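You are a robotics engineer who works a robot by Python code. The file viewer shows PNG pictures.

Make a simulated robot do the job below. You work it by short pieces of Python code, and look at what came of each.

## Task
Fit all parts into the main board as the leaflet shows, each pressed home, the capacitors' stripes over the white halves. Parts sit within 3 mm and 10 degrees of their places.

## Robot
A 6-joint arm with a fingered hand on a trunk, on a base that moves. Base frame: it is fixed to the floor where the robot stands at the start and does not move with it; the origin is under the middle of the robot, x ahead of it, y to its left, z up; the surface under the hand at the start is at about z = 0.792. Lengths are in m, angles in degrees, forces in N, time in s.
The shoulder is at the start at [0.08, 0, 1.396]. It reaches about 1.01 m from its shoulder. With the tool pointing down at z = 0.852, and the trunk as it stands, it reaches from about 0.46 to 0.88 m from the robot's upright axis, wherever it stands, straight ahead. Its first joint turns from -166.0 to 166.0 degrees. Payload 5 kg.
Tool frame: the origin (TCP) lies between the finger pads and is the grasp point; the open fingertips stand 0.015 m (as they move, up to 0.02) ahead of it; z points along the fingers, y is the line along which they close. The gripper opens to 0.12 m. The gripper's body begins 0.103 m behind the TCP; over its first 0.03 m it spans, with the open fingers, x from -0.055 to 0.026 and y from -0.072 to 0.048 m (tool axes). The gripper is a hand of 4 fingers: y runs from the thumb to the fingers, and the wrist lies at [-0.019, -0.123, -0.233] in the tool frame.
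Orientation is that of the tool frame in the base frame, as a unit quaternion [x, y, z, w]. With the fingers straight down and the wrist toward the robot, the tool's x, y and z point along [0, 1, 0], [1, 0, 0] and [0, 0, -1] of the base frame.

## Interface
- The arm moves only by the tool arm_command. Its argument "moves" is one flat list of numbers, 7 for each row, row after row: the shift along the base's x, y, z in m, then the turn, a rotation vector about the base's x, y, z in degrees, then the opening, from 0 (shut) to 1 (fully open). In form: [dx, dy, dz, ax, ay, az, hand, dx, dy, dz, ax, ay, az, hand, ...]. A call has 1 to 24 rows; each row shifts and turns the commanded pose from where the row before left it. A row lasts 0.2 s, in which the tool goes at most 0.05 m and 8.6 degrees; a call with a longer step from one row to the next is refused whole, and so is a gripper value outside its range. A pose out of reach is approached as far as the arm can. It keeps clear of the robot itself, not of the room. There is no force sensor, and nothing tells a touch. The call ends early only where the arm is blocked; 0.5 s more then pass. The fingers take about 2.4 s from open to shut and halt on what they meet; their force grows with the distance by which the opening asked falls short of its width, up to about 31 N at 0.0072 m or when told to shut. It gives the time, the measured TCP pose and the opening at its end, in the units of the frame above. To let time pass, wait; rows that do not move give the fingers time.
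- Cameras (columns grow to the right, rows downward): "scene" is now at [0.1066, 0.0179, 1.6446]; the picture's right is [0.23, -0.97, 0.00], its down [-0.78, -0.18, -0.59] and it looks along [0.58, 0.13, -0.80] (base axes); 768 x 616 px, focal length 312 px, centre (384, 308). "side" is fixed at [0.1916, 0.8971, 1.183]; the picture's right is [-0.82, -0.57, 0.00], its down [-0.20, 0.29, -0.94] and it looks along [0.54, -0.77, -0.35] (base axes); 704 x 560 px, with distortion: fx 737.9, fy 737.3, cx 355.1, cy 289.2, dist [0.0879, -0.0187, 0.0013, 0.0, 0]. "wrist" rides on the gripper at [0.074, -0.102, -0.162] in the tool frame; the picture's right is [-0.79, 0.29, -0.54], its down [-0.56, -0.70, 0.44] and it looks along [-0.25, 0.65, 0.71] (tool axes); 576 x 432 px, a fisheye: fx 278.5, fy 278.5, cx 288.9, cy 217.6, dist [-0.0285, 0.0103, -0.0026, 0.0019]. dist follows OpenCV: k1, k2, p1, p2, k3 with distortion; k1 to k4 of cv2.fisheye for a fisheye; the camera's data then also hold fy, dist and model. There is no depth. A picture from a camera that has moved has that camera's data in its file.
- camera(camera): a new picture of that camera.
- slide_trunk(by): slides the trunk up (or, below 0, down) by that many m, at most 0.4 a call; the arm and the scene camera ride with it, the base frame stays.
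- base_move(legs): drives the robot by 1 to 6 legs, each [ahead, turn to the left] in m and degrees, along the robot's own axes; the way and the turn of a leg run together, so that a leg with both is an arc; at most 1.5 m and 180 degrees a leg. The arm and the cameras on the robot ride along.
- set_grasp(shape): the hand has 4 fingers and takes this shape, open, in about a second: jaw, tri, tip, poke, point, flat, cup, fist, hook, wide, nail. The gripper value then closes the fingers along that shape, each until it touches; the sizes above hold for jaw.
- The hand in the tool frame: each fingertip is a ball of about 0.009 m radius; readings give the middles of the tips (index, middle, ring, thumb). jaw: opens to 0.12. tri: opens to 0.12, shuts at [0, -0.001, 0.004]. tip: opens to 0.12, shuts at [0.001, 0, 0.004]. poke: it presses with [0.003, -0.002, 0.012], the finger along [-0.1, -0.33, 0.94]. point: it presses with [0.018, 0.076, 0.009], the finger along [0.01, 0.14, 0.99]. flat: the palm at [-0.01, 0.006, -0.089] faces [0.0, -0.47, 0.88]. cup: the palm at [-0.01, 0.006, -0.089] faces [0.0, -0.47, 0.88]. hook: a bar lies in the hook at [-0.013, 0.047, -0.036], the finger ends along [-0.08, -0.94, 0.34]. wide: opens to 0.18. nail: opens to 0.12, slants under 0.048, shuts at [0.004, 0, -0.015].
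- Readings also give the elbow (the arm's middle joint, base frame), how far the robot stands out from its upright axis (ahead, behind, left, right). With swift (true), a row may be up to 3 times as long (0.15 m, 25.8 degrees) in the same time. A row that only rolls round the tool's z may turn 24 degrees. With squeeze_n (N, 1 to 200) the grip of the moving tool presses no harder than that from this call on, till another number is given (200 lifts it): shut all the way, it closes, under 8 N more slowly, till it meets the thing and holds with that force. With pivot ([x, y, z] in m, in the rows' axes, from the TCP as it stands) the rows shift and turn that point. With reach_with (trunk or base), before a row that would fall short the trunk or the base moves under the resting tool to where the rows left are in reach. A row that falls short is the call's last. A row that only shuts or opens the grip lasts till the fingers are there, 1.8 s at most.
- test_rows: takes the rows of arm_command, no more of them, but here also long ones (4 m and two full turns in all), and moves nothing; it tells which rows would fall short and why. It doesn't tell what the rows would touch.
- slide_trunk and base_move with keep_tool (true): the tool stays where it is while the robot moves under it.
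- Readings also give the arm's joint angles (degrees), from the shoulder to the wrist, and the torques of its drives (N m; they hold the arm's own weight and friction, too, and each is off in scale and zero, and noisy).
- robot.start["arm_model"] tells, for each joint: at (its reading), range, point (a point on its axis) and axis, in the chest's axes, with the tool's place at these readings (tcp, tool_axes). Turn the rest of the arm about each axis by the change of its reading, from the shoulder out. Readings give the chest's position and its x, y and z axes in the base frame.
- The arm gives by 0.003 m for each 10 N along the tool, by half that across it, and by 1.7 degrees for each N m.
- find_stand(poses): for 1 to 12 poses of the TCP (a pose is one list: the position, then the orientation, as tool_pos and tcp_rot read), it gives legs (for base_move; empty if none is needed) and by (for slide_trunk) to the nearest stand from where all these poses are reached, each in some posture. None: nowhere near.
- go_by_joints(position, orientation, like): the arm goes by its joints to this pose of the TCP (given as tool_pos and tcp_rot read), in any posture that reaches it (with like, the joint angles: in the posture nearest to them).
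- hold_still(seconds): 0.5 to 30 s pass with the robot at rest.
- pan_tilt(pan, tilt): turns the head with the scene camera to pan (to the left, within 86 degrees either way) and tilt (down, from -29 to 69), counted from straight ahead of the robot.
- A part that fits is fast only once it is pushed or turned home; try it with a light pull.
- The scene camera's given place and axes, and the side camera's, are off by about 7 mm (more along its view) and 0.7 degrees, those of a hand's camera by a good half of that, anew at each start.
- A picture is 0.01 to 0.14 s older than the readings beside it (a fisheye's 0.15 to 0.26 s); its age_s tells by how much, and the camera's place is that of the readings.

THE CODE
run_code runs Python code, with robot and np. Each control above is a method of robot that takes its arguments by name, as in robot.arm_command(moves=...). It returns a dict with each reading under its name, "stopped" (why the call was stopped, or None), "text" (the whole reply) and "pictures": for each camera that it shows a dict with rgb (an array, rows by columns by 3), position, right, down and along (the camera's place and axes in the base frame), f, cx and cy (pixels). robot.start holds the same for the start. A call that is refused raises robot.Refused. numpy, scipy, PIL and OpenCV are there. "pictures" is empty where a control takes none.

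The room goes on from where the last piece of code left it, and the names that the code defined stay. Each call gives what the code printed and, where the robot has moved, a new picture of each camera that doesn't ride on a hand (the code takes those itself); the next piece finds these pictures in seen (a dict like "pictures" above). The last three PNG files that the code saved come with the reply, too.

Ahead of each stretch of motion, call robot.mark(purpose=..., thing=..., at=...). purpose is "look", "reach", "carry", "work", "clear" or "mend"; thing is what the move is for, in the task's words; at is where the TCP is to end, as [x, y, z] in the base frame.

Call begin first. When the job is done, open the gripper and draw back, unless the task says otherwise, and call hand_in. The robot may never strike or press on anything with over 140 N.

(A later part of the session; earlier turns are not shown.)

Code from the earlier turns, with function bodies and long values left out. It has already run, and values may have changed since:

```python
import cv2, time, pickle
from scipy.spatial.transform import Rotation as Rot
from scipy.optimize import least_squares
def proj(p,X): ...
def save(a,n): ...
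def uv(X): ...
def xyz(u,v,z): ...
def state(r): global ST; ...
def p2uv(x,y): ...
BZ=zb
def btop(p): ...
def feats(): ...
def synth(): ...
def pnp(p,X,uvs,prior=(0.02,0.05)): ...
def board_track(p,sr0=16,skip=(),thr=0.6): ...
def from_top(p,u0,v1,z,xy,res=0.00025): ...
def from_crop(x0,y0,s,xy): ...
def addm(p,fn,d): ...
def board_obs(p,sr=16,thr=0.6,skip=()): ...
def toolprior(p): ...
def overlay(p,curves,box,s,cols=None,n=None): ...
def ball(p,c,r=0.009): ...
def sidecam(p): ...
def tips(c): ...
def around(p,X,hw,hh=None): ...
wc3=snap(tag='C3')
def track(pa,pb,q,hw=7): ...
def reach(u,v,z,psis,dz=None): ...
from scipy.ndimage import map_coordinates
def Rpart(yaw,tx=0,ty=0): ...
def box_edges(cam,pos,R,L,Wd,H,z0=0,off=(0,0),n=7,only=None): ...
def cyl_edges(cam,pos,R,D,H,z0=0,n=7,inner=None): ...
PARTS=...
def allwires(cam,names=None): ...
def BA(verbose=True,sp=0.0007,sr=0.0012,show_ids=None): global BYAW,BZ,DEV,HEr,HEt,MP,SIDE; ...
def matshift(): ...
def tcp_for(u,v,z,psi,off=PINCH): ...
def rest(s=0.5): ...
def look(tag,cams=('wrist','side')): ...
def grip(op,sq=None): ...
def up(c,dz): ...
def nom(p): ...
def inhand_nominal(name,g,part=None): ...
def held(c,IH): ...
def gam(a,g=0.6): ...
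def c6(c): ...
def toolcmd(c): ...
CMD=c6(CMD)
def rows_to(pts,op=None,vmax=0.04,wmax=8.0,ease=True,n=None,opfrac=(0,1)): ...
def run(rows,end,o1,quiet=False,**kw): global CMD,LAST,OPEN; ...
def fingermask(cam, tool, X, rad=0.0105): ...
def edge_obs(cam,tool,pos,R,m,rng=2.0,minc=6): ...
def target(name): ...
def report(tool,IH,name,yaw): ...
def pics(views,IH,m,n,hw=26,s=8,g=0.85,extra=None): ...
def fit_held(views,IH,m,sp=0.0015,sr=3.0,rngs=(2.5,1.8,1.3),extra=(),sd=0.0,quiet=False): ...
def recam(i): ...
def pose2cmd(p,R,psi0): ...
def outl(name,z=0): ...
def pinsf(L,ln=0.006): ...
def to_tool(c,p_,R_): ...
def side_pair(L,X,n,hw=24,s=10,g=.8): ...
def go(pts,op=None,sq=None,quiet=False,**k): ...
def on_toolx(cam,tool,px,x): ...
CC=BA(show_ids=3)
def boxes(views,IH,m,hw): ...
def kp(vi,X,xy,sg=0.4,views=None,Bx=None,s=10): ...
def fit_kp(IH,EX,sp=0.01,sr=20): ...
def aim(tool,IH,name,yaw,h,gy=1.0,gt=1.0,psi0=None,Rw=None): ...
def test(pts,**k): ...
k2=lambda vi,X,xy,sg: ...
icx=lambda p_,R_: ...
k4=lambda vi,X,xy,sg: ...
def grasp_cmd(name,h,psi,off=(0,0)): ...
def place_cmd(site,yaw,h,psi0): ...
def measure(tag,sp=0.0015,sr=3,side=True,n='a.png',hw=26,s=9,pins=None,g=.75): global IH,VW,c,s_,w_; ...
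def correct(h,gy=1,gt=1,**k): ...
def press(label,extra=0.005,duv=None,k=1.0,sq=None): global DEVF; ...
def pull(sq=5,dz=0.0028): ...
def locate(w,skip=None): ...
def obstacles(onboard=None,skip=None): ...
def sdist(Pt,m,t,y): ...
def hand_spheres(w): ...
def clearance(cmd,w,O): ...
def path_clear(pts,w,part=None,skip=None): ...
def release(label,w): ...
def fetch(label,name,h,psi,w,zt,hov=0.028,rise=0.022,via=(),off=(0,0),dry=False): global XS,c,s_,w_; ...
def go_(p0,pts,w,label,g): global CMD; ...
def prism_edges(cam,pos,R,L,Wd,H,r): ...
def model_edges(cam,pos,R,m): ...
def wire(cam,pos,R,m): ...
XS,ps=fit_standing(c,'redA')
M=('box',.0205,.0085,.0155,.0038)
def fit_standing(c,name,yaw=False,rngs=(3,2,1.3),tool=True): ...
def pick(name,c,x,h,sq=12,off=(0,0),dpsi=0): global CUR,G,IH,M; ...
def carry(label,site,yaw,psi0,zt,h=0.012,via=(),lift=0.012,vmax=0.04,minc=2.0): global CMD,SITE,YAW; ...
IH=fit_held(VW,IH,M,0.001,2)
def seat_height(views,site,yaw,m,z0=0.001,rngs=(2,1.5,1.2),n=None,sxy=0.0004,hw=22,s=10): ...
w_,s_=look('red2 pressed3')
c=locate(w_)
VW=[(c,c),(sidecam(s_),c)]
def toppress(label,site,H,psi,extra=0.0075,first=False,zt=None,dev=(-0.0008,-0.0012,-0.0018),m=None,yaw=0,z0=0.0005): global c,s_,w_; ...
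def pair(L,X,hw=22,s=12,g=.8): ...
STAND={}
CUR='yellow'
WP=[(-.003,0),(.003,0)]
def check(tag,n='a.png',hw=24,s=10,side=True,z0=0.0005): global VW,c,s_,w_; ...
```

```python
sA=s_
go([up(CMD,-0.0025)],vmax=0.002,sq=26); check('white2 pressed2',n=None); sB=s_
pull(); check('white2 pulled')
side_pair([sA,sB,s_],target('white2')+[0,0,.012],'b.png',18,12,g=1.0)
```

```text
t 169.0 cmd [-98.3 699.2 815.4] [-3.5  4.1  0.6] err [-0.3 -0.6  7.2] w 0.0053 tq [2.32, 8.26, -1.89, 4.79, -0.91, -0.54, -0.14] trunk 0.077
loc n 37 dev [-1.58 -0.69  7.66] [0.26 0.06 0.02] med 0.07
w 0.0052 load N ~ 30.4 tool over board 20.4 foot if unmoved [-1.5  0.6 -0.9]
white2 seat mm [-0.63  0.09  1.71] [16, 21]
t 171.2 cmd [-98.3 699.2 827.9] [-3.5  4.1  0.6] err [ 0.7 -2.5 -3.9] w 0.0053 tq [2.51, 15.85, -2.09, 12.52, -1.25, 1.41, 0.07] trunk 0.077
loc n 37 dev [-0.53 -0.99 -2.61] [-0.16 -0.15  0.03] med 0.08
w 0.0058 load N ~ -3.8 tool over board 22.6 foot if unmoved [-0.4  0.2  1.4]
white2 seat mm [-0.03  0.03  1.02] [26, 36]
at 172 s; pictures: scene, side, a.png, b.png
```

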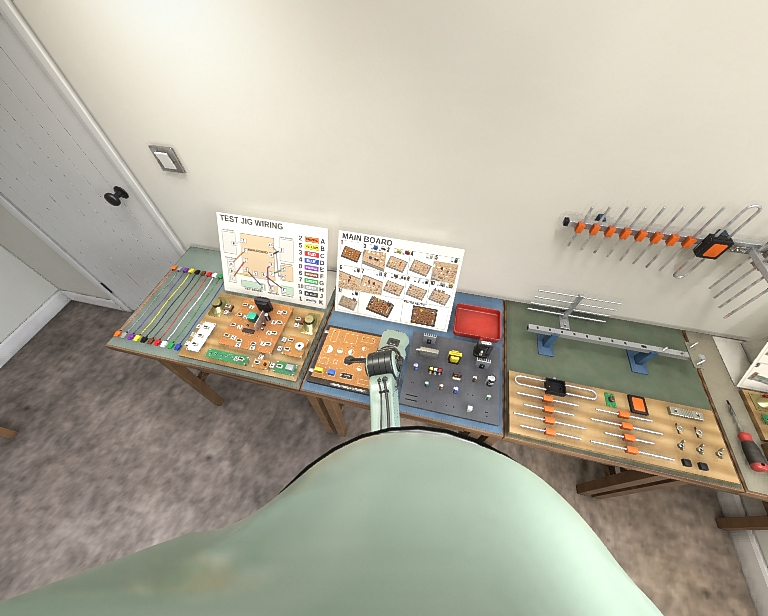

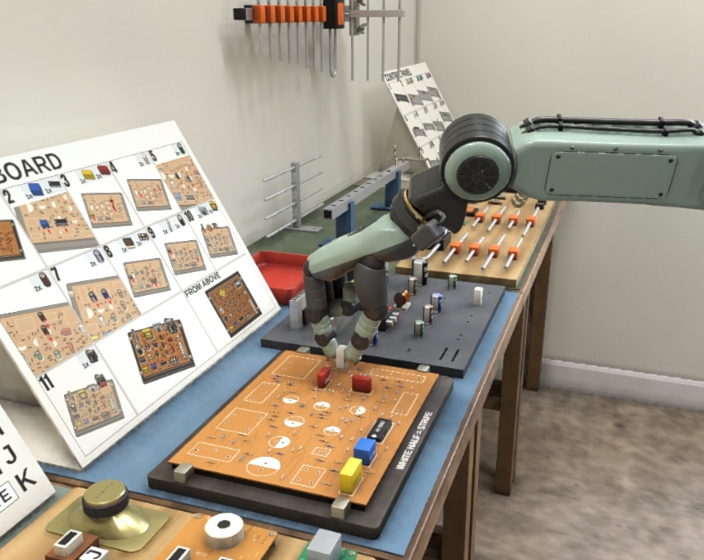

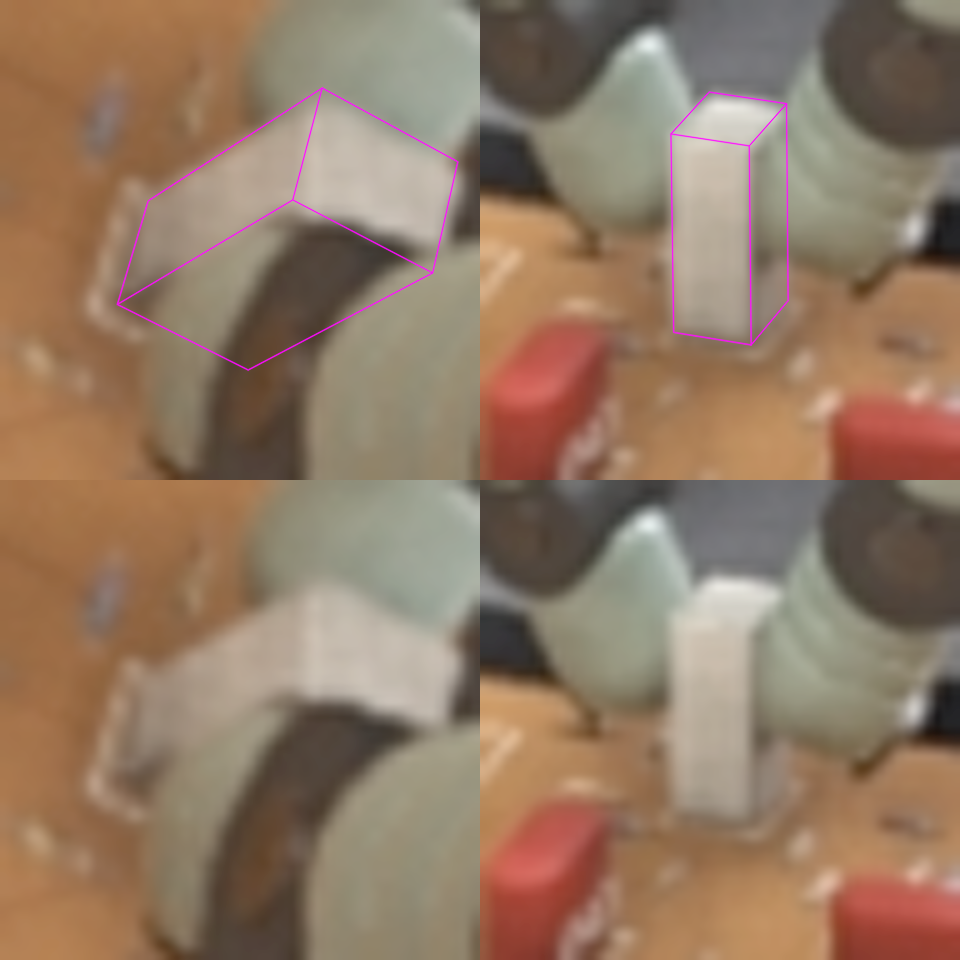

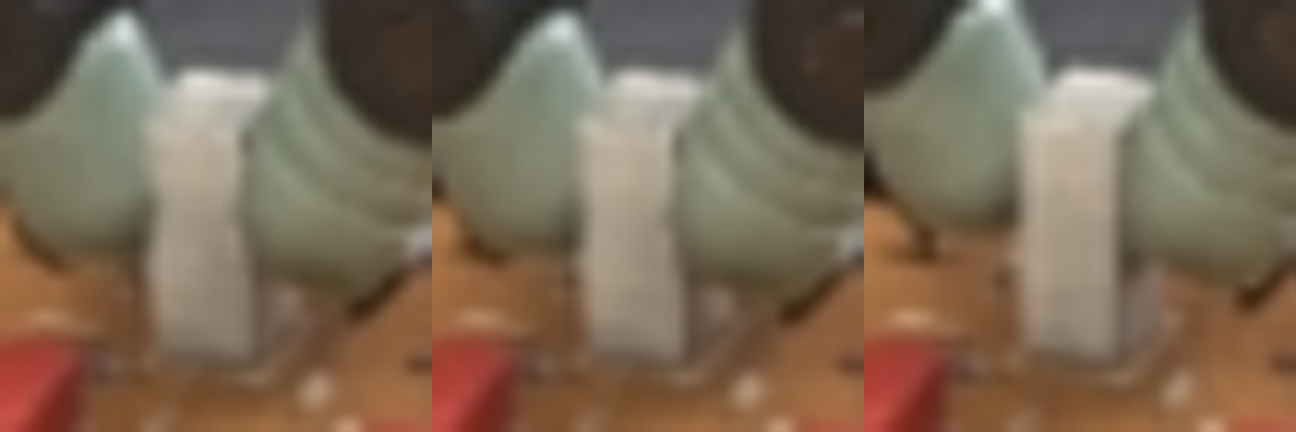

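```python
release('white resistor',0.020)
PARTS['whiteB'][0]=('box',.012,.0095,.0245); STAND['whiteB']=0.0005
ps=fetch('white resistor','whiteB',0.0195,-4,0.021,0.858,rise=0.02)
pics([(c,c),(sidecam(s_),c)],to_tool(c,*ps),PARTS['whiteB'][0],'b.png',hw=24,s=10,g=.8)
assert np.abs(XS[:2]).max()<0.002
pick('whiteB',c,XS,0.0195,sq=14)
carry('white resistor','white1',90,86,0.862,h=0.0105)
measure('white1 above',pins=WP,hw=24,s=10,g=.9)
```

```text
clear (np.float64(18.6), 'whiteB') at grasp (np.float64(0.03436021857539966), 'blueB')
t 175.9 cmd [174.2 594.9 845.6] [-4.  0.  0.] err [-0.8 -1.  -2.2] w 0.0209 tq [2.11, 9.73, -1.93, 11.07, 0.17, 0.71, 0.08] trunk 0.077
loc n 17 dev [-1.22 -1.38 -1.46] [ 0.02 -0.03  0.27] med 0.13
whiteB stands off by mm [-1.58 -0.1 ] n 48
w 0.0209
t 179.0 cmd [172.9 594.9 817.5] [-4.  0.  0.] err [ 0.4 -1.9 -3. ] w 0.0066 tq [2.21, 9.82, -1.82, 10.67, 0.16, 0.59, 0.05] trunk 0.077
clear (np.float64(14.9), 'redB/part') seated (np.float64(0.027745673207341698), 'relay')
t 182.8 cmd [-268.8  654.8  837.7] [86.1  0.   0. ] err [ 0.9 -1.9 -1.9] w 0.0035 tq [2.49, 20.04, -1.81, 10.52, 0.87, 0.03, -0.02] trunk 0.077
loc n 14 dev [-0.14 -1.63 -1.7 ] [ 0.07 -0.05 -0.1 ] med 0.16
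w 0.0035 [[0.0032, 0.0117, 0.005], [0.0007, -0.0122, 0.0021]]
fit: shift mm(tool) [ 0.77 -0.04 -0.07] rot deg(tool) [ 2.7  1.  -1.1] dims  n/med [(25, 0.18), (22, 0.17)]
white1 foot off mm (u,v,z) [ 1.54 -1.44 10.38] yaw off 1.0 lean of axis to u,v deg [-2.6  1.1]
at 183 s; pictures: scene, side, b.png, a.png
```

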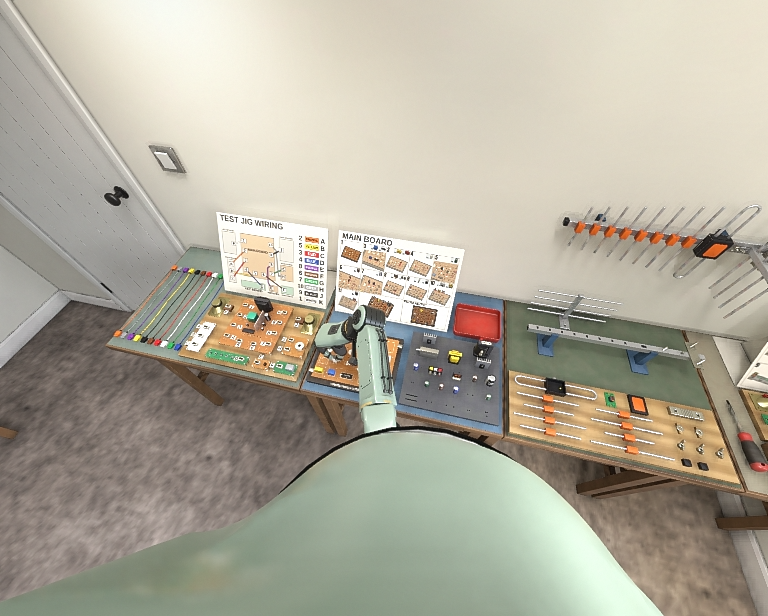

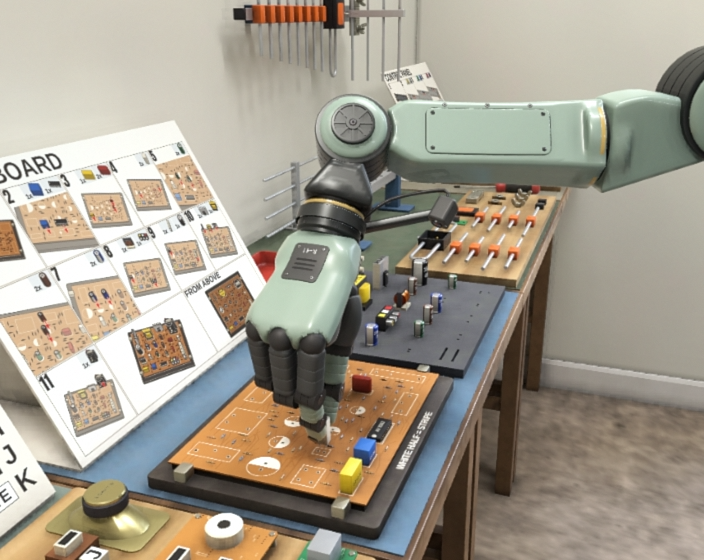

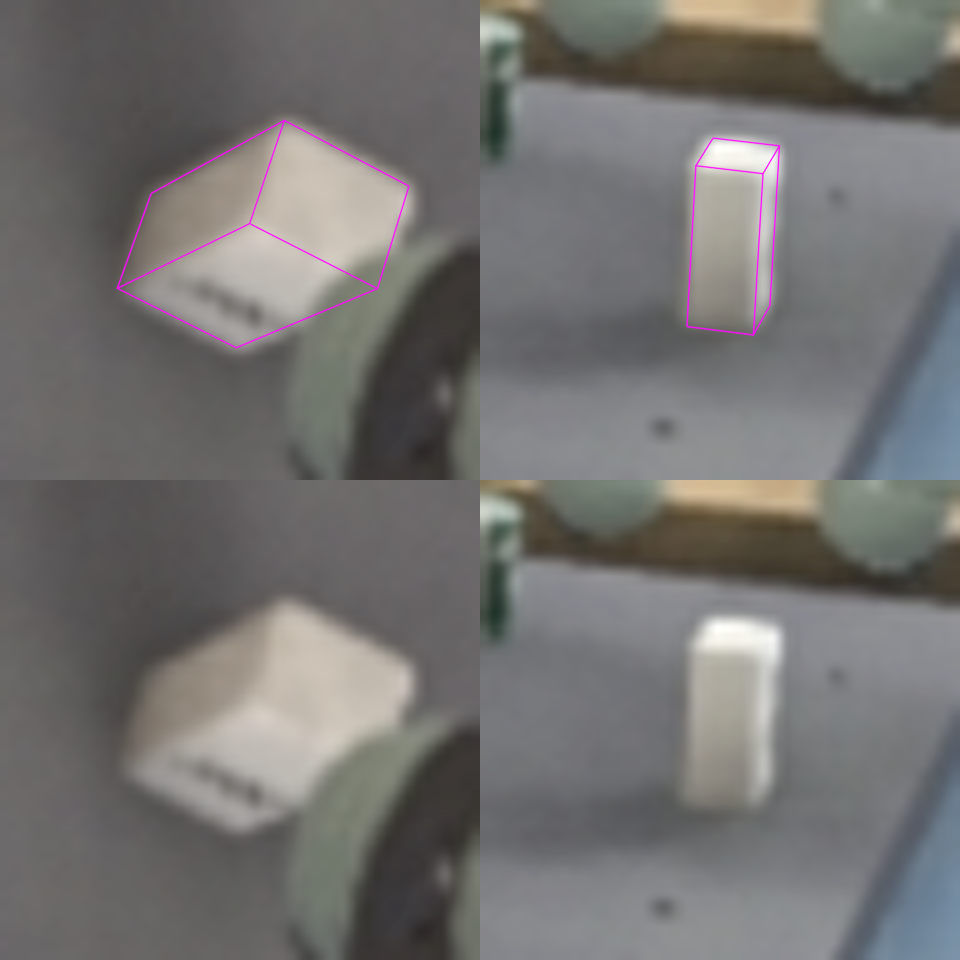

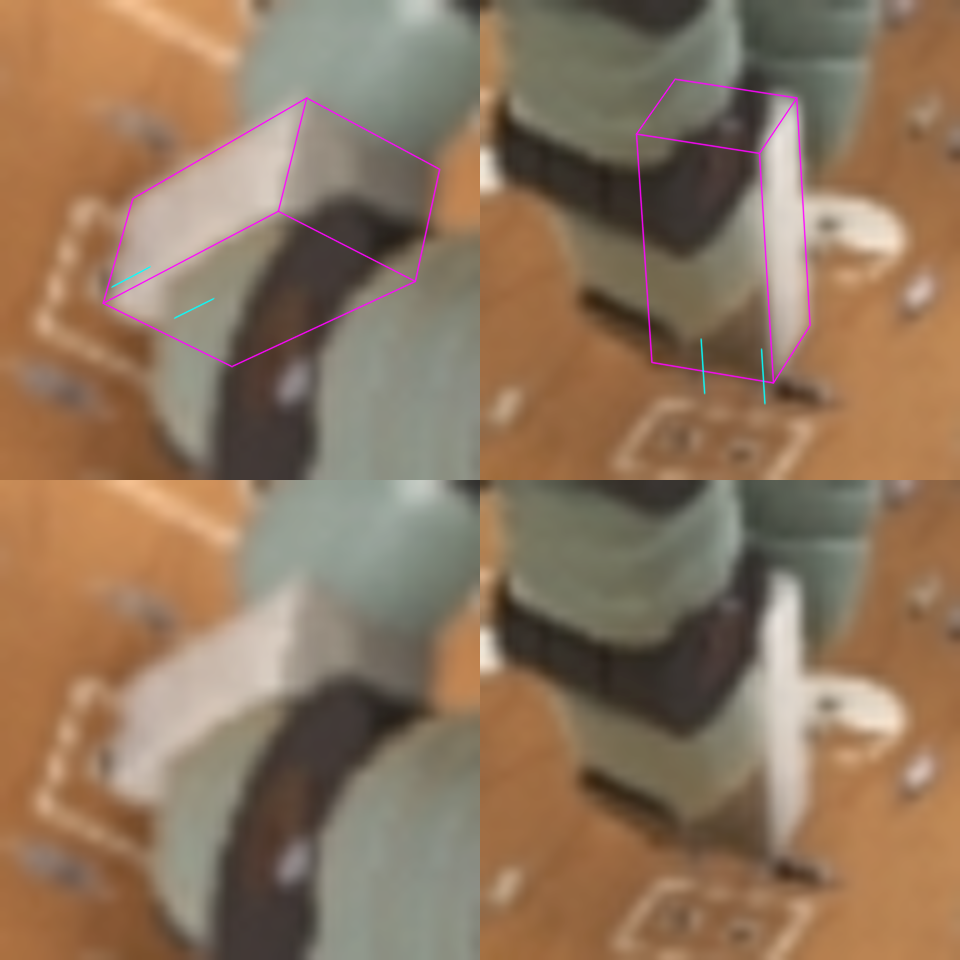

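```python
def finish(label,tag,extra=0.008,sq=22,pins=None,hw=24,s=10,g=.9,h=0.008,side=True,tol=0.0011):
    correct(h)
    d,yw,ln=measure(tag+' low',sp=0.0007,sr=1.5,pins=pins,hw=hw,s=s,g=g,n='a.png',side=side)
    if np.abs(d[:2]).max()>tol or np.abs(ln).max()>3 : print('NOT PRESSED'); return
    press(label,extra=extra,k=0.7,sq=sq)
    x=check(tag+' pressed',n='b.png',hw=hw,s=s,side=side)
    if uv(held(c,IH)[0]-target(SITE))[2]>0.0012: print('NOT DOWN'); return
    pull(); check(tag+' pulled',n='c.png',hw=hw,s=s,side=side)
finish('white resistor','white1',pins=WP)
```

```text
t 183.8 cmd [-269.2  655.8  835.4] [85.1  1.2  2.6] err [-1.5 -2.1 -1.3] w 0.0035 tq [2.62, 20.34, -1.9, 10.04, 0.9, 0.06, 0.02] trunk 0.077
loc n 12 dev [-0.72 -1.32 -1.97] [0.02 0.02 0.06] med 0.14
w 0.0035 [[0.0032, 0.0117, 0.005], [0.0007, -0.0122, 0.0021]]
fit: shift mm(tool) [ 0.07 -0.17 -0.11] rot deg(tool) [ 0.9  0.8 -0.5] dims  n/med [(25, 0.18), (25, 0.21)]
white1 foot off mm (u,v,z) [-0.18 -0.04  7.84] yaw off 0.6 lean of axis to u,v deg [-0.8  0.9]
t 186.0 cmd [-269.1  655.8  819.5] [85.1  1.2  2.6] err [ 0.1 -2.4  4.7] w 0.005 tq [2.23, 14.51, -2.0, 6.1, -1.05, 0.3, -0.26] trunk 0.077
loc n 12 dev [-0.72 -0.66  5.02] [0.04 0.04 0.05] med 0.13
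w 0.005 load N ~ 23.3 tool over board 21.9 foot if unmoved [-0.1  0.7 -1. ]
white1 seat mm [-0.22  0.09  0.65] [22, 16]
t 188.1 cmd [-269.1  655.8  829.9] [85.1  1.2  2.6] err [ 0.5 -3.1 -3.1] w 0.0044 tq [2.38, 22.05, -1.69, 11.2, 1.31, 0.1, 0.06] trunk 0.077
loc n 14 dev [-0.5  -1.96 -3.17] [ 0.03 -0.    0.12] med 0.11
w 0.0039 load N ~ -4.0 tool over board 24.1 foot if unmoved [ 0.2 -0.6  1.2]
white1 seat mm [ 0.01 -0.45  0.27] [13, 19]
at 189 s; pictures: scene, side, a.png, b.png, c.png
```

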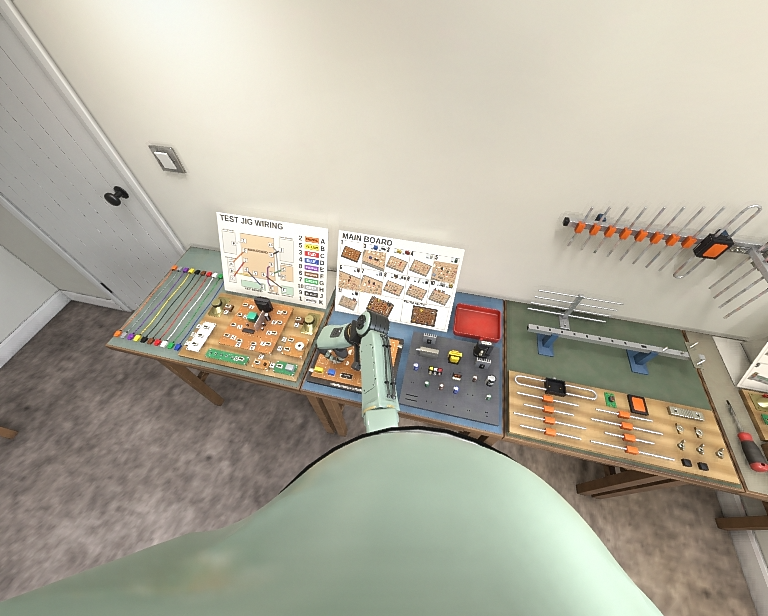

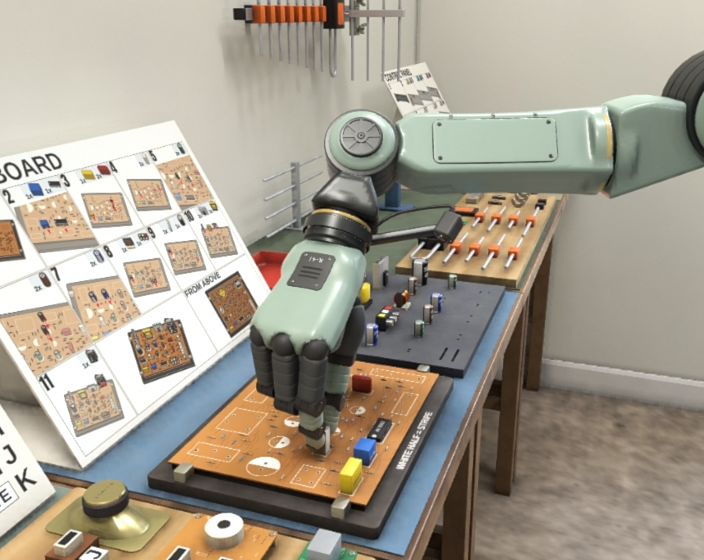

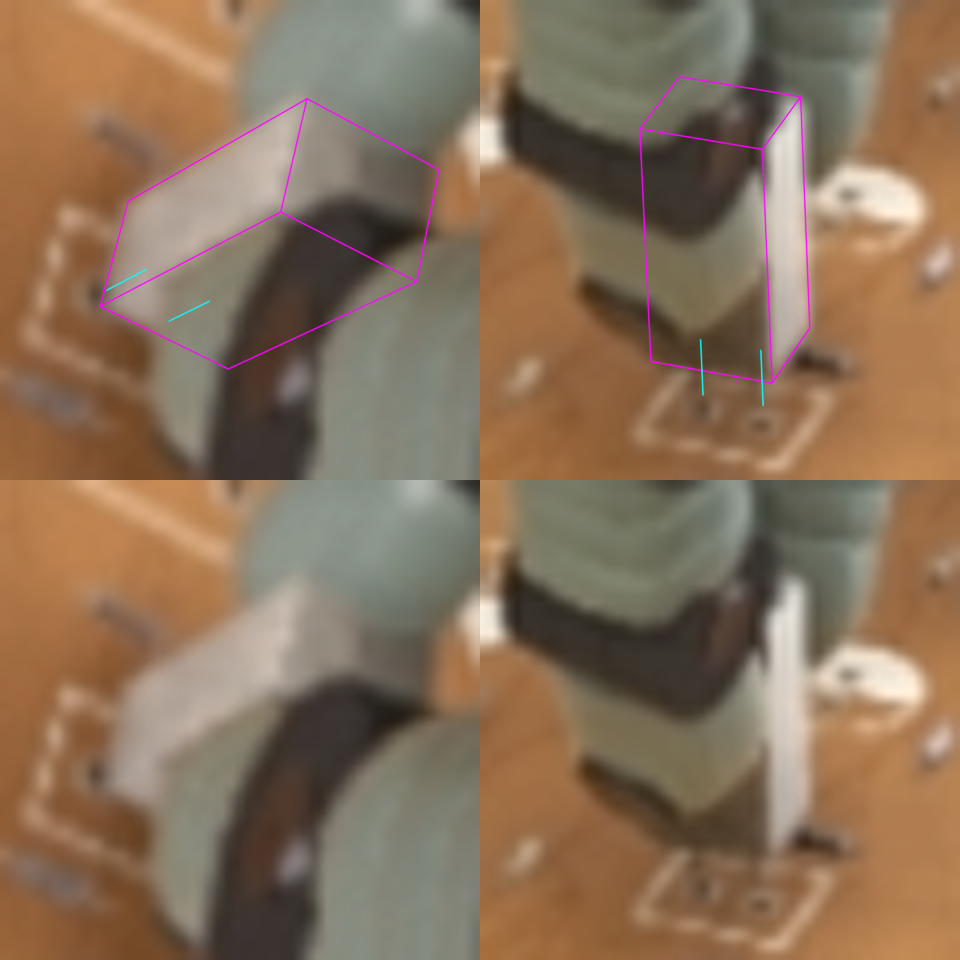

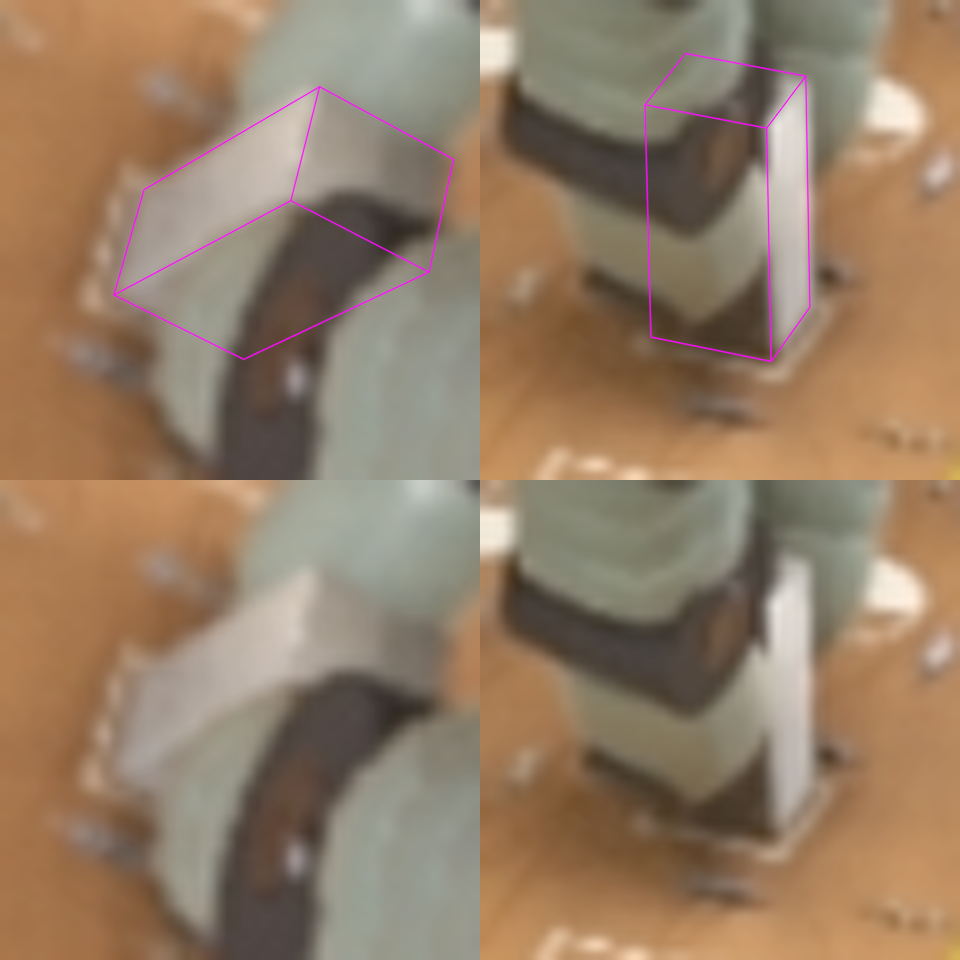

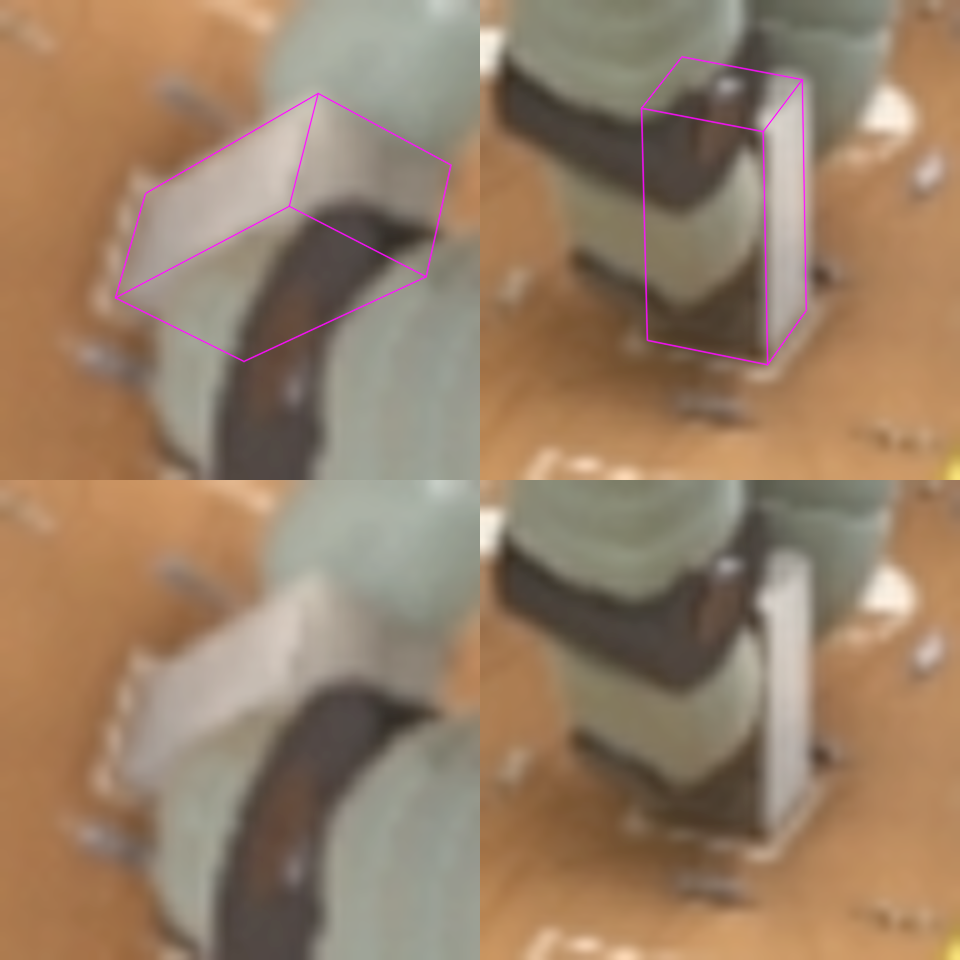

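```python
release('white resistor',0.020)
print(reach(-.2326,.656,.822,[135]),reach(-.2326,.656,.86,[135]),reach(.036,.643,.85,[-45]))
ps=fetch('green capacitor','greenA',0.0155,-45,0.0215,0.862,rise=0.022,hov=0.03)
pics([(c,c),(sidecam(s_),c)],to_tool(c,*ps),PARTS['greenA'][0],'a.png',hw=20,s=13,g=.8)
def unroll(cam,pos,R,D,H,n=None):
    # the mantle and the top's rim, laid flat: columns are degrees from the stripe's middle
    a,z=np.meshgrid(np.radians(np.arange(-180,180,0.5)),np.linspace(H,0,150))
    X=pos+np.stack([D/2*np.cos(a),D/2*np.sin(a),z],-1)@R.T; q=proj(cam,X).astype(np.float32); im=cv2.remap(cam['rgb'],q[...,0],q[...,1],cv2.INTER_CUBIC)
    nr=np.stack([np.cos(a),np.sin(a),0*a],-1)@R.T; im[((cam['position']-X)*nr).sum(-1)<0]=0
    a,r=np.meshgrid(np.radians(np.arange(-180,180,0.5)),np.linspace(0.2,1.0,50)*D/2)
    q=proj(cam,pos+np.stack([r*np.cos(a),r*np.sin(a),0*a+H],-1)@R.T).astype(np.float32)
    im=gam(np.vstack([cv2.remap(cam['rgb'],q[...,0],q[...,1],cv2.INTER_CUBIC),im]),.8).copy()
    for d in range(-150,180,30): cv2.line(im,(360+2*d,190),(360+2*d,200),(255,0,255)); cv2.putText(im,str(d),(350+2*d,186),0,.35,(255,0,255))
    return im
ims=[unroll(c,*ps,*PARTS['greenA'][0][1:]),unroll(sidecam(s_),*ps,*PARTS['greenA'][0][1:])]
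for k in ('brownA','blueA','big'):
    cm=sidecam(s_) if k=='blueA' else CC[wc3['id']] if k=='big' else c
    x_,p_=fit_standing(cm,k,tool=False); ims.append(unroll(cm,*p_,*PARTS[k][0][1:]))
save(np.vstack(ims),'b.png')
```

```text
[(135, np.float64(0.0), [-18.0, 32.0, 47.0, 33.0, -97.0, -118.0])] [(135, np.float64(0.0), [-18.0, 30.0, 57.0, 33.0, -103.0, -114.0])] [(-45, np.float64(0.0), [-9.0, -6.0, 104.0, -30.0, -76.0, 56.0])]
clear (np.float64(20.2), 'greenA') at grasp (np.float64(0.0072131080860869095), 'av')
t 194.8 cmd [ 38.  643.4 843.6] [-45.   0.   0.] err [ 0.7 -2.3 -2.4] w 0.019 tq [1.79, 11.7, -1.78, 10.89, -1.66, 0.29, 0.05] trunk 0.077
loc n 12 dev [-0.46 -0.2  -0.92] [ 0.05  0.05 -0.07] med 0.15
greenA stands off by mm [ 0.17 -1.57] n 25
w 0.019
brownA stands off by mm [ 0.48 -1.57] n 31
blueA stands off by mm [-0.17  0.15] n 38
big stands off by mm [-0.75 -0.29] n 43
at 195 s; pictures: scene, side, a.png, b.png
```

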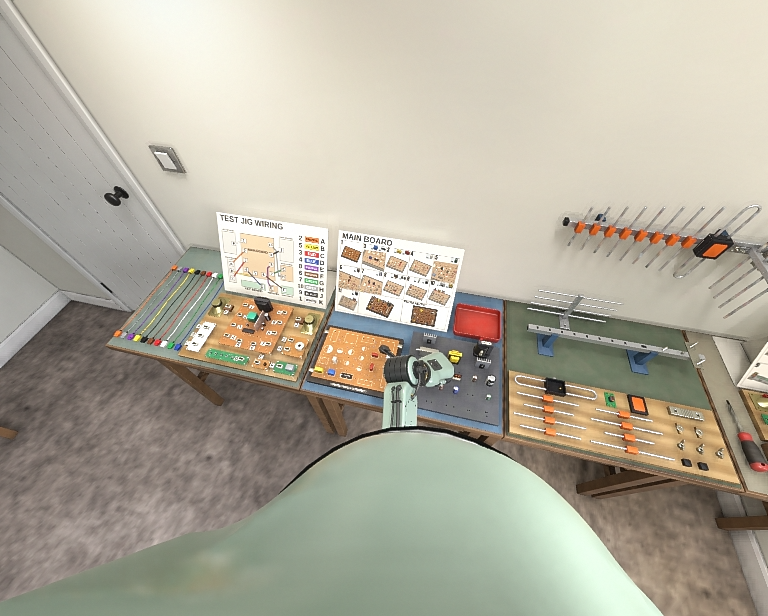

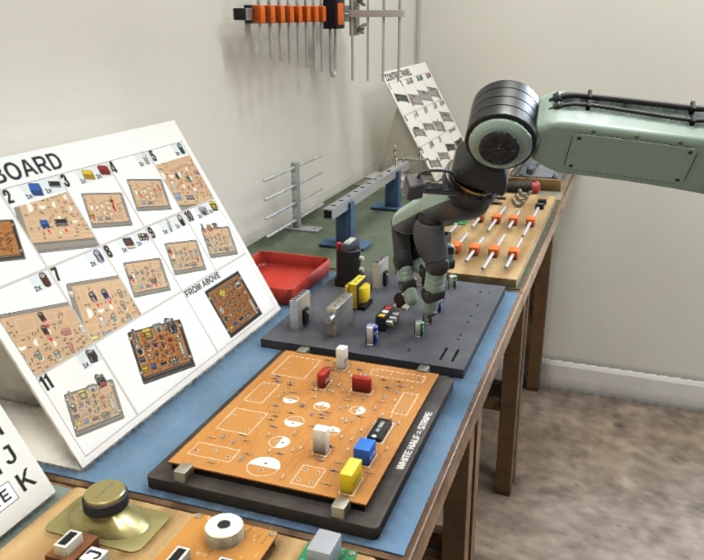

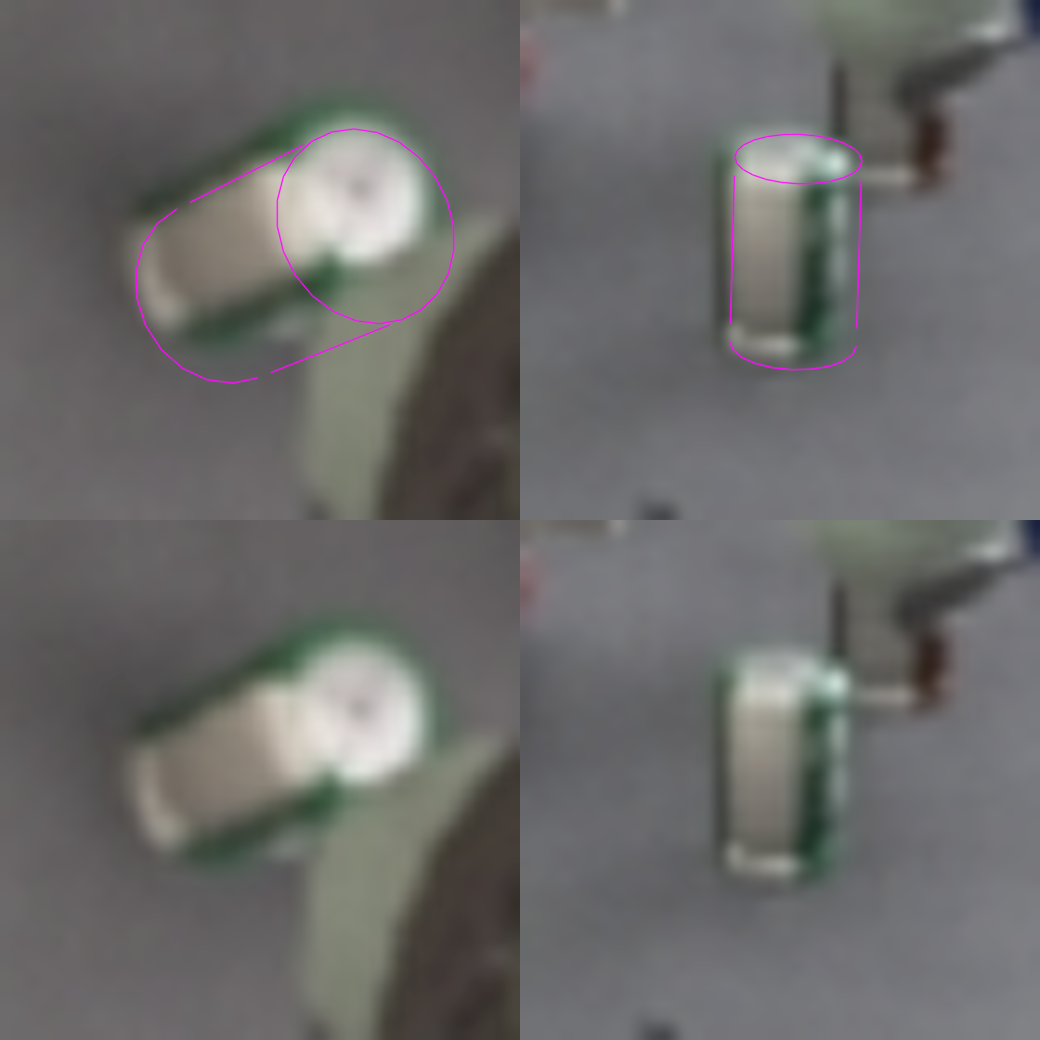

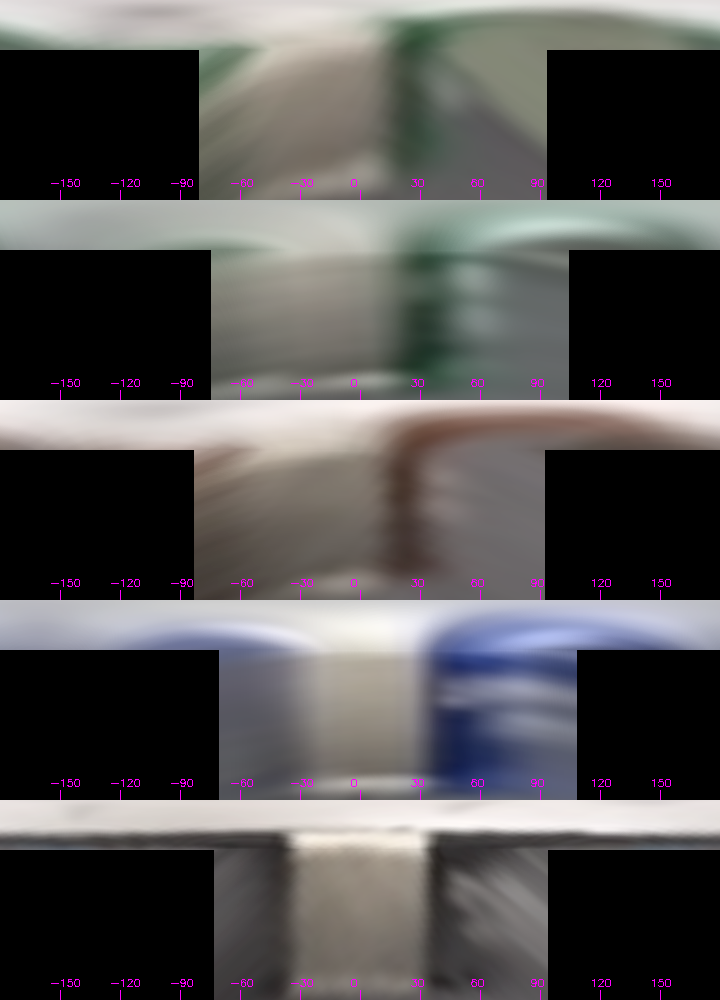

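```python
ALPHA=np.radians(36); KD=0.73
def cap_curves(cam,pos,R,m):
    D,H=m[1:3]; r=D/2; cl=R.T@(cam['position']-pos); az=np.arctan2(cl[1],cl[0]); da=np.arccos(min(1,r/np.hypot(*cl[:2]))); out=[]
    wrap=lambda a:(a+np.pi)%(2*np.pi)-np.pi
    circ=lambda t,rr,z:np.stack([rr*np.cos(t),rr*np.sin(t),0*t+z],1)
    t=np.linspace(np.radians(50),np.radians(310),20); out.append((circ(t,KD*r,H),circ(t,0.3*r,H),'L',1.0))
    z=np.linspace(0.16*H,0.88*H,9)
    for s in(-1,1):
        if abs(wrap(s*ALPHA-az))<da-0.35: out.append((circ(0*z+s*ALPHA,r,z),circ(0*z+s*(ALPHA-.25),r,z),'L',1.0))
        a=az+s*da
        if abs(wrap(a))>ALPHA+0.5: out.append((circ(0*z+a,r,z),circ(0*z+a,0,z),'D',0.8))
    t=az+np.linspace(-da,da,13); t=t[abs(wrap(t))>ALPHA+.15]
    for seg in np.split(t,np.where(np.diff(t)>2*da/12*1.5)[0]+1):
        if len(seg)>=2: out.append((circ(seg,r*.97,0.0004),circ(seg,r*.97,0.004),'D',0.5))
    return out
_eo=edge_obs
def edge_obs(cam,tool,pos,R,m,rng=2.0,minc=6):
    if m[0]!='cyl': return _eo(cam,tool,pos,R,m,rng,minc)
    im=cam.get('_f')
    if im is None: im=cam['_f']=cv2.GaussianBlur((cam['rgb']/255.)**0.8*255,(0,0),0.5)
    out=[]; ts=np.arange(-rng-.5,rng+.51,0.25)
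    for e,inn,kind,wt in cap_curves(cam,pos,R,m):
        Xw=pos+e@R.T; q=proj(cam,Xw); tg=np.gradient(q,axis=0); tg/=np.linalg.norm(tg,axis=1)[:,None]+1e-9; nr=np.stack([-tg[:,1],tg[:,0]],1)
        nr*=np.sign(((proj(cam,pos+inn@R.T)-q)*nr).sum(1))[:,None]
        ok=~fingermask(cam,tool,Xw,0.0095) if tool is not None else np.ones(len(e),bool)
        for j in np.where(ok)[0]:
            pr=0
            for a in(-.6,0,.6):
                pts=q[j]+ts[:,None]*nr[j]+a*tg[j]
                pr=pr+np.stack([map_coordinates(im[...,k],[pts[:,1],pts[:,0]],order=1,mode='nearest') for k in range(3)],1)/3
            dd=pr[4:]-pr[:-4]; gr=dd.sum(1)/1.73 if kind=='L' else -(dd@np.array([.75,.6,.25])); tt=ts[2:-2]
            k=np.argmax(gr*np.exp(-tt**2/(2*(rng*.9)**2)))
            while 0<k<len(gr)-1 and max(gr[k-1],gr[k+1])>gr[k]: k+=1 if gr[k+1]>gr[k-1] else -1
            if k in(0,len(gr)-1) or gr[k]<minc: continue
            t=tt[k]+.25*(gr[k-1]-gr[k+1])/(2*(gr[k-1]-2*gr[k]+gr[k+1])-1e-9)
            out.append([*e[j],*(q[j]+t*nr[j]),*nr[j],wt*min(1,gr[k]/25)])
    return np.array(out).reshape(-1,8)
_w2=wire
def wire(cam,pos,R,m):
    if m[0]=='cyl': return [pos+e@R.T for e,_,_,_ in cap_curves(cam,pos,R,m)]
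    return _w2(cam,pos,R,m)
def fit_held(views,IH,m,sp=0.0015,sr=3.0,rngs=(2.5,1.8,1.3),extra=(),quiet=False,syaw=None):
    H=m[3] if m[0]=='box' else m[2]; ctr=np.array([0,0,0.7*H]); x=np.zeros(6)
    def pose(x):
        R=Rot.from_rotvec(x[3:6]).as_matrix()@IH[1]; return IH[0]+IH[1]@ctr+x[:3]-R@ctr,R
    srv=np.radians(sr)*np.ones(3)
    if m[0]=='cyl': srv[2]*=3
    if syaw: srv[2]=np.radians(syaw)
    for rng in rngs:
        obs=[edge_obs(c,t,*held(t,pose(x)),m,rng) for c,t in views]
        def f(x,parts=False):
            res=[]
            for (c,t),o in zip(views,obs):
                p_,R_=held(t,pose(x)); res.append((((proj(c,p_+o[:,:3]@R_.T)-o[:,3:5])*o[:,5:7]).sum(1))*(1 if parts else o[:,7]/0.4))
            if parts: return res
            for c,t,X,px,sg in extra:
                p_,R_=held(t,pose(x)); res.append((proj(c,p_+R_@np.array(X))-px)/sg)
            r=np.concatenate(res); r=np.sign(r)*1.5*np.sqrt(np.log1p((r/1.5)**2))
            return np.concatenate([r,x[:3]/sp,x[3:6]/srv])
        s=least_squares(f,x,x_scale=[.001]*3+[.03]*3); x=s.x
    if not quiet: print('fit: shift mm(tool)',(x[:3]*1e3).round(2),'rot deg(tool)',np.degrees(x[3:6]).round(1),'sd rot',np.degrees(np.sqrt(np.diag(np.linalg.inv(s.jac.T@s.jac)))[3:]).round(1),'n/med',[(len(r),round(float(np.median(abs(r))),2) if len(r) else None) for r in f(x,True)])
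    return pose(x)
PARTS['greenA'][0]=PARTS['greenB'][0]=('cyl',.0125,.0203)
XS,ps=fit_standing(c,'greenA',yaw=True); print(XS)
for k in ('brownA','blueA','blueB'): print(fit_standing(c,k,yaw=True)[0])
XS,ps=fit_standing(c,'greenA')
pics([(c,c),(sidecam(s_),c)],to_tool(c,*ps),PARTS['greenA'][0],'a.png',hw=20,s=13,g=.8)
```

```text
greenA stands off by mm [0.19 0.67] n 58
[1.86551811e-04 6.68520608e-04 8.53854966e-01]
brownA stands off by mm [1.03 0.73] n 57
[ 0.00103277  0.0007269  -0.52530178]
blueA stands off by mm [0.09 1.12] n 34
[ 8.56610677e-05  1.12401108e-03 -2.11114522e+00]
blueB stands off by mm [-0.21  2.54] n 2
[-0.00020871  0.00253836 -0.20019772]
greenA stands off by mm [0.19 0.63] n 58
at 195 s; pictures: a.png
```

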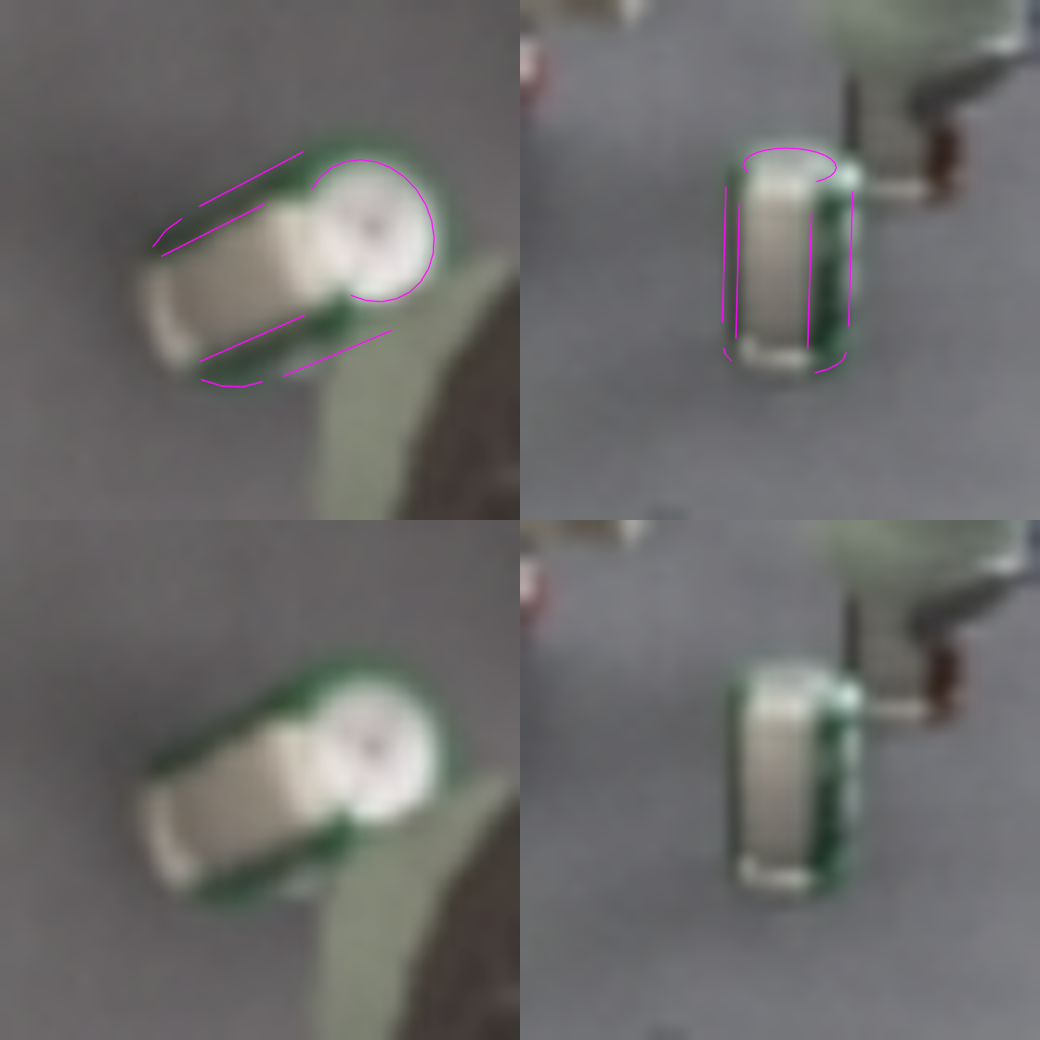

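```python
def carry_mid(label,site,yaw,psi_end,zt,mid,lift=0.012,minc=2.0):
    global SITE,YAW,CMD
    SITE,YAW=site,yaw; a=CMD.copy(); mid=c6(mid); d=mid-a; f=min(0.2,0.02/np.linalg.norm(d[:2]))
    p0=up(a,max(lift,(zt-a[2])*0.75)); p1=a+d*f*.5; p1[2]=zt
    cl=path_clear([p0,p1,mid],max(ST['width'],.004),CUR,CUR); print('clear',cl)
    if cl[0]<minc: raise RuntimeError('tight')
    robot.mark(purpose='carry',thing=label,at=xyz(*place_cmd(site,yaw,0,psi_end)[:3]).tolist())
    r1,e1,_=rows_to([up(a,lift)],vmax=0.006,ease=False); CMD=e1; r2,e2,o=rows_to([p0,p1,mid]); CMD=a; run(r1+r2,e2,o)
def carry_end(psi0,zt,h=0.0105,minc=2.0,gt=1.0):
    global CMD
    t=aim(c,IH,SITE,YAW,h,psi0=psi0,gt=gt); a=CMD.copy(); d=t-a; f=min(0.25,0.015/np.linalg.norm(d[:2]))
    p2=t-d*f; p2[2]=max(zt,t[2]); p3=up(t,max(0.004,(zt-t[2])*0.55)); w=max(ST['width'],.004)
    cl=path_clear([p2,p3,t],w,CUR,CUR); print('clear',cl,'seated',clearance(up(t,-h-0.002),w+0.012,obstacles(skip=CUR)),t.round(3))
    if cl[0]<minc: raise RuntimeError('tight')
    r2,e2,o=rows_to([p2,p3]); CMD=e2; r3,e3,o=rows_to([t],vmax=0.01,ease=False); CMD=a; run(r2+r3,e3,o)
pick('greenA',c,XS,0.0155,sq=10)
carry_mid('green capacitor','green1',0,135,0.858,[-0.075,0.648,0.858,25])
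CP=[(-.0025,0),(.0025,0)]
measure('green1 transit',pins=CP,hw=20,s=13,g=.85); VT=VW
```

```text
t 197.7 cmd [ 37.8 642.9 813. ] [-45.   0.   0.] err [-0.4 -0.8 -2.4] w 0.0075 tq [2.38, 11.52, -1.82, 10.74, -1.61, 0.32, 0.04] trunk 0.077
clear (np.float64(11.4), 'av')
t 200.7 cmd [-75. 648. 858.] [25.  0.  0.] err [-0.5 -1.6 -2.9] w 0.0079 tq [2.77, 12.3, -1.87, 10.74, 0.08, 0.66, 0.03] trunk 0.077
loc n 32 dev [-1.57 -0.82 -1.45] [ 0.09 -0.03 -0.11] med 0.13
w 0.0079 [[0.0011, 0.0108, 0.0046], [-0.0002, -0.0143, 0.003]]
fit: shift mm(tool) [-0.74  0.04 -2.38] rot deg(tool) [  0.9   1.4 -10.9] sd rot [1.1 1.1 1.9] n/med [(31, 0.35), (28, 0.39)]
green1 foot off mm (u,v,z) [155.26 -10.23  36.78] yaw off -99.4 lean of axis to u,v deg [0.7 1.4]
at 201 s; pictures: scene, side, a.png
```

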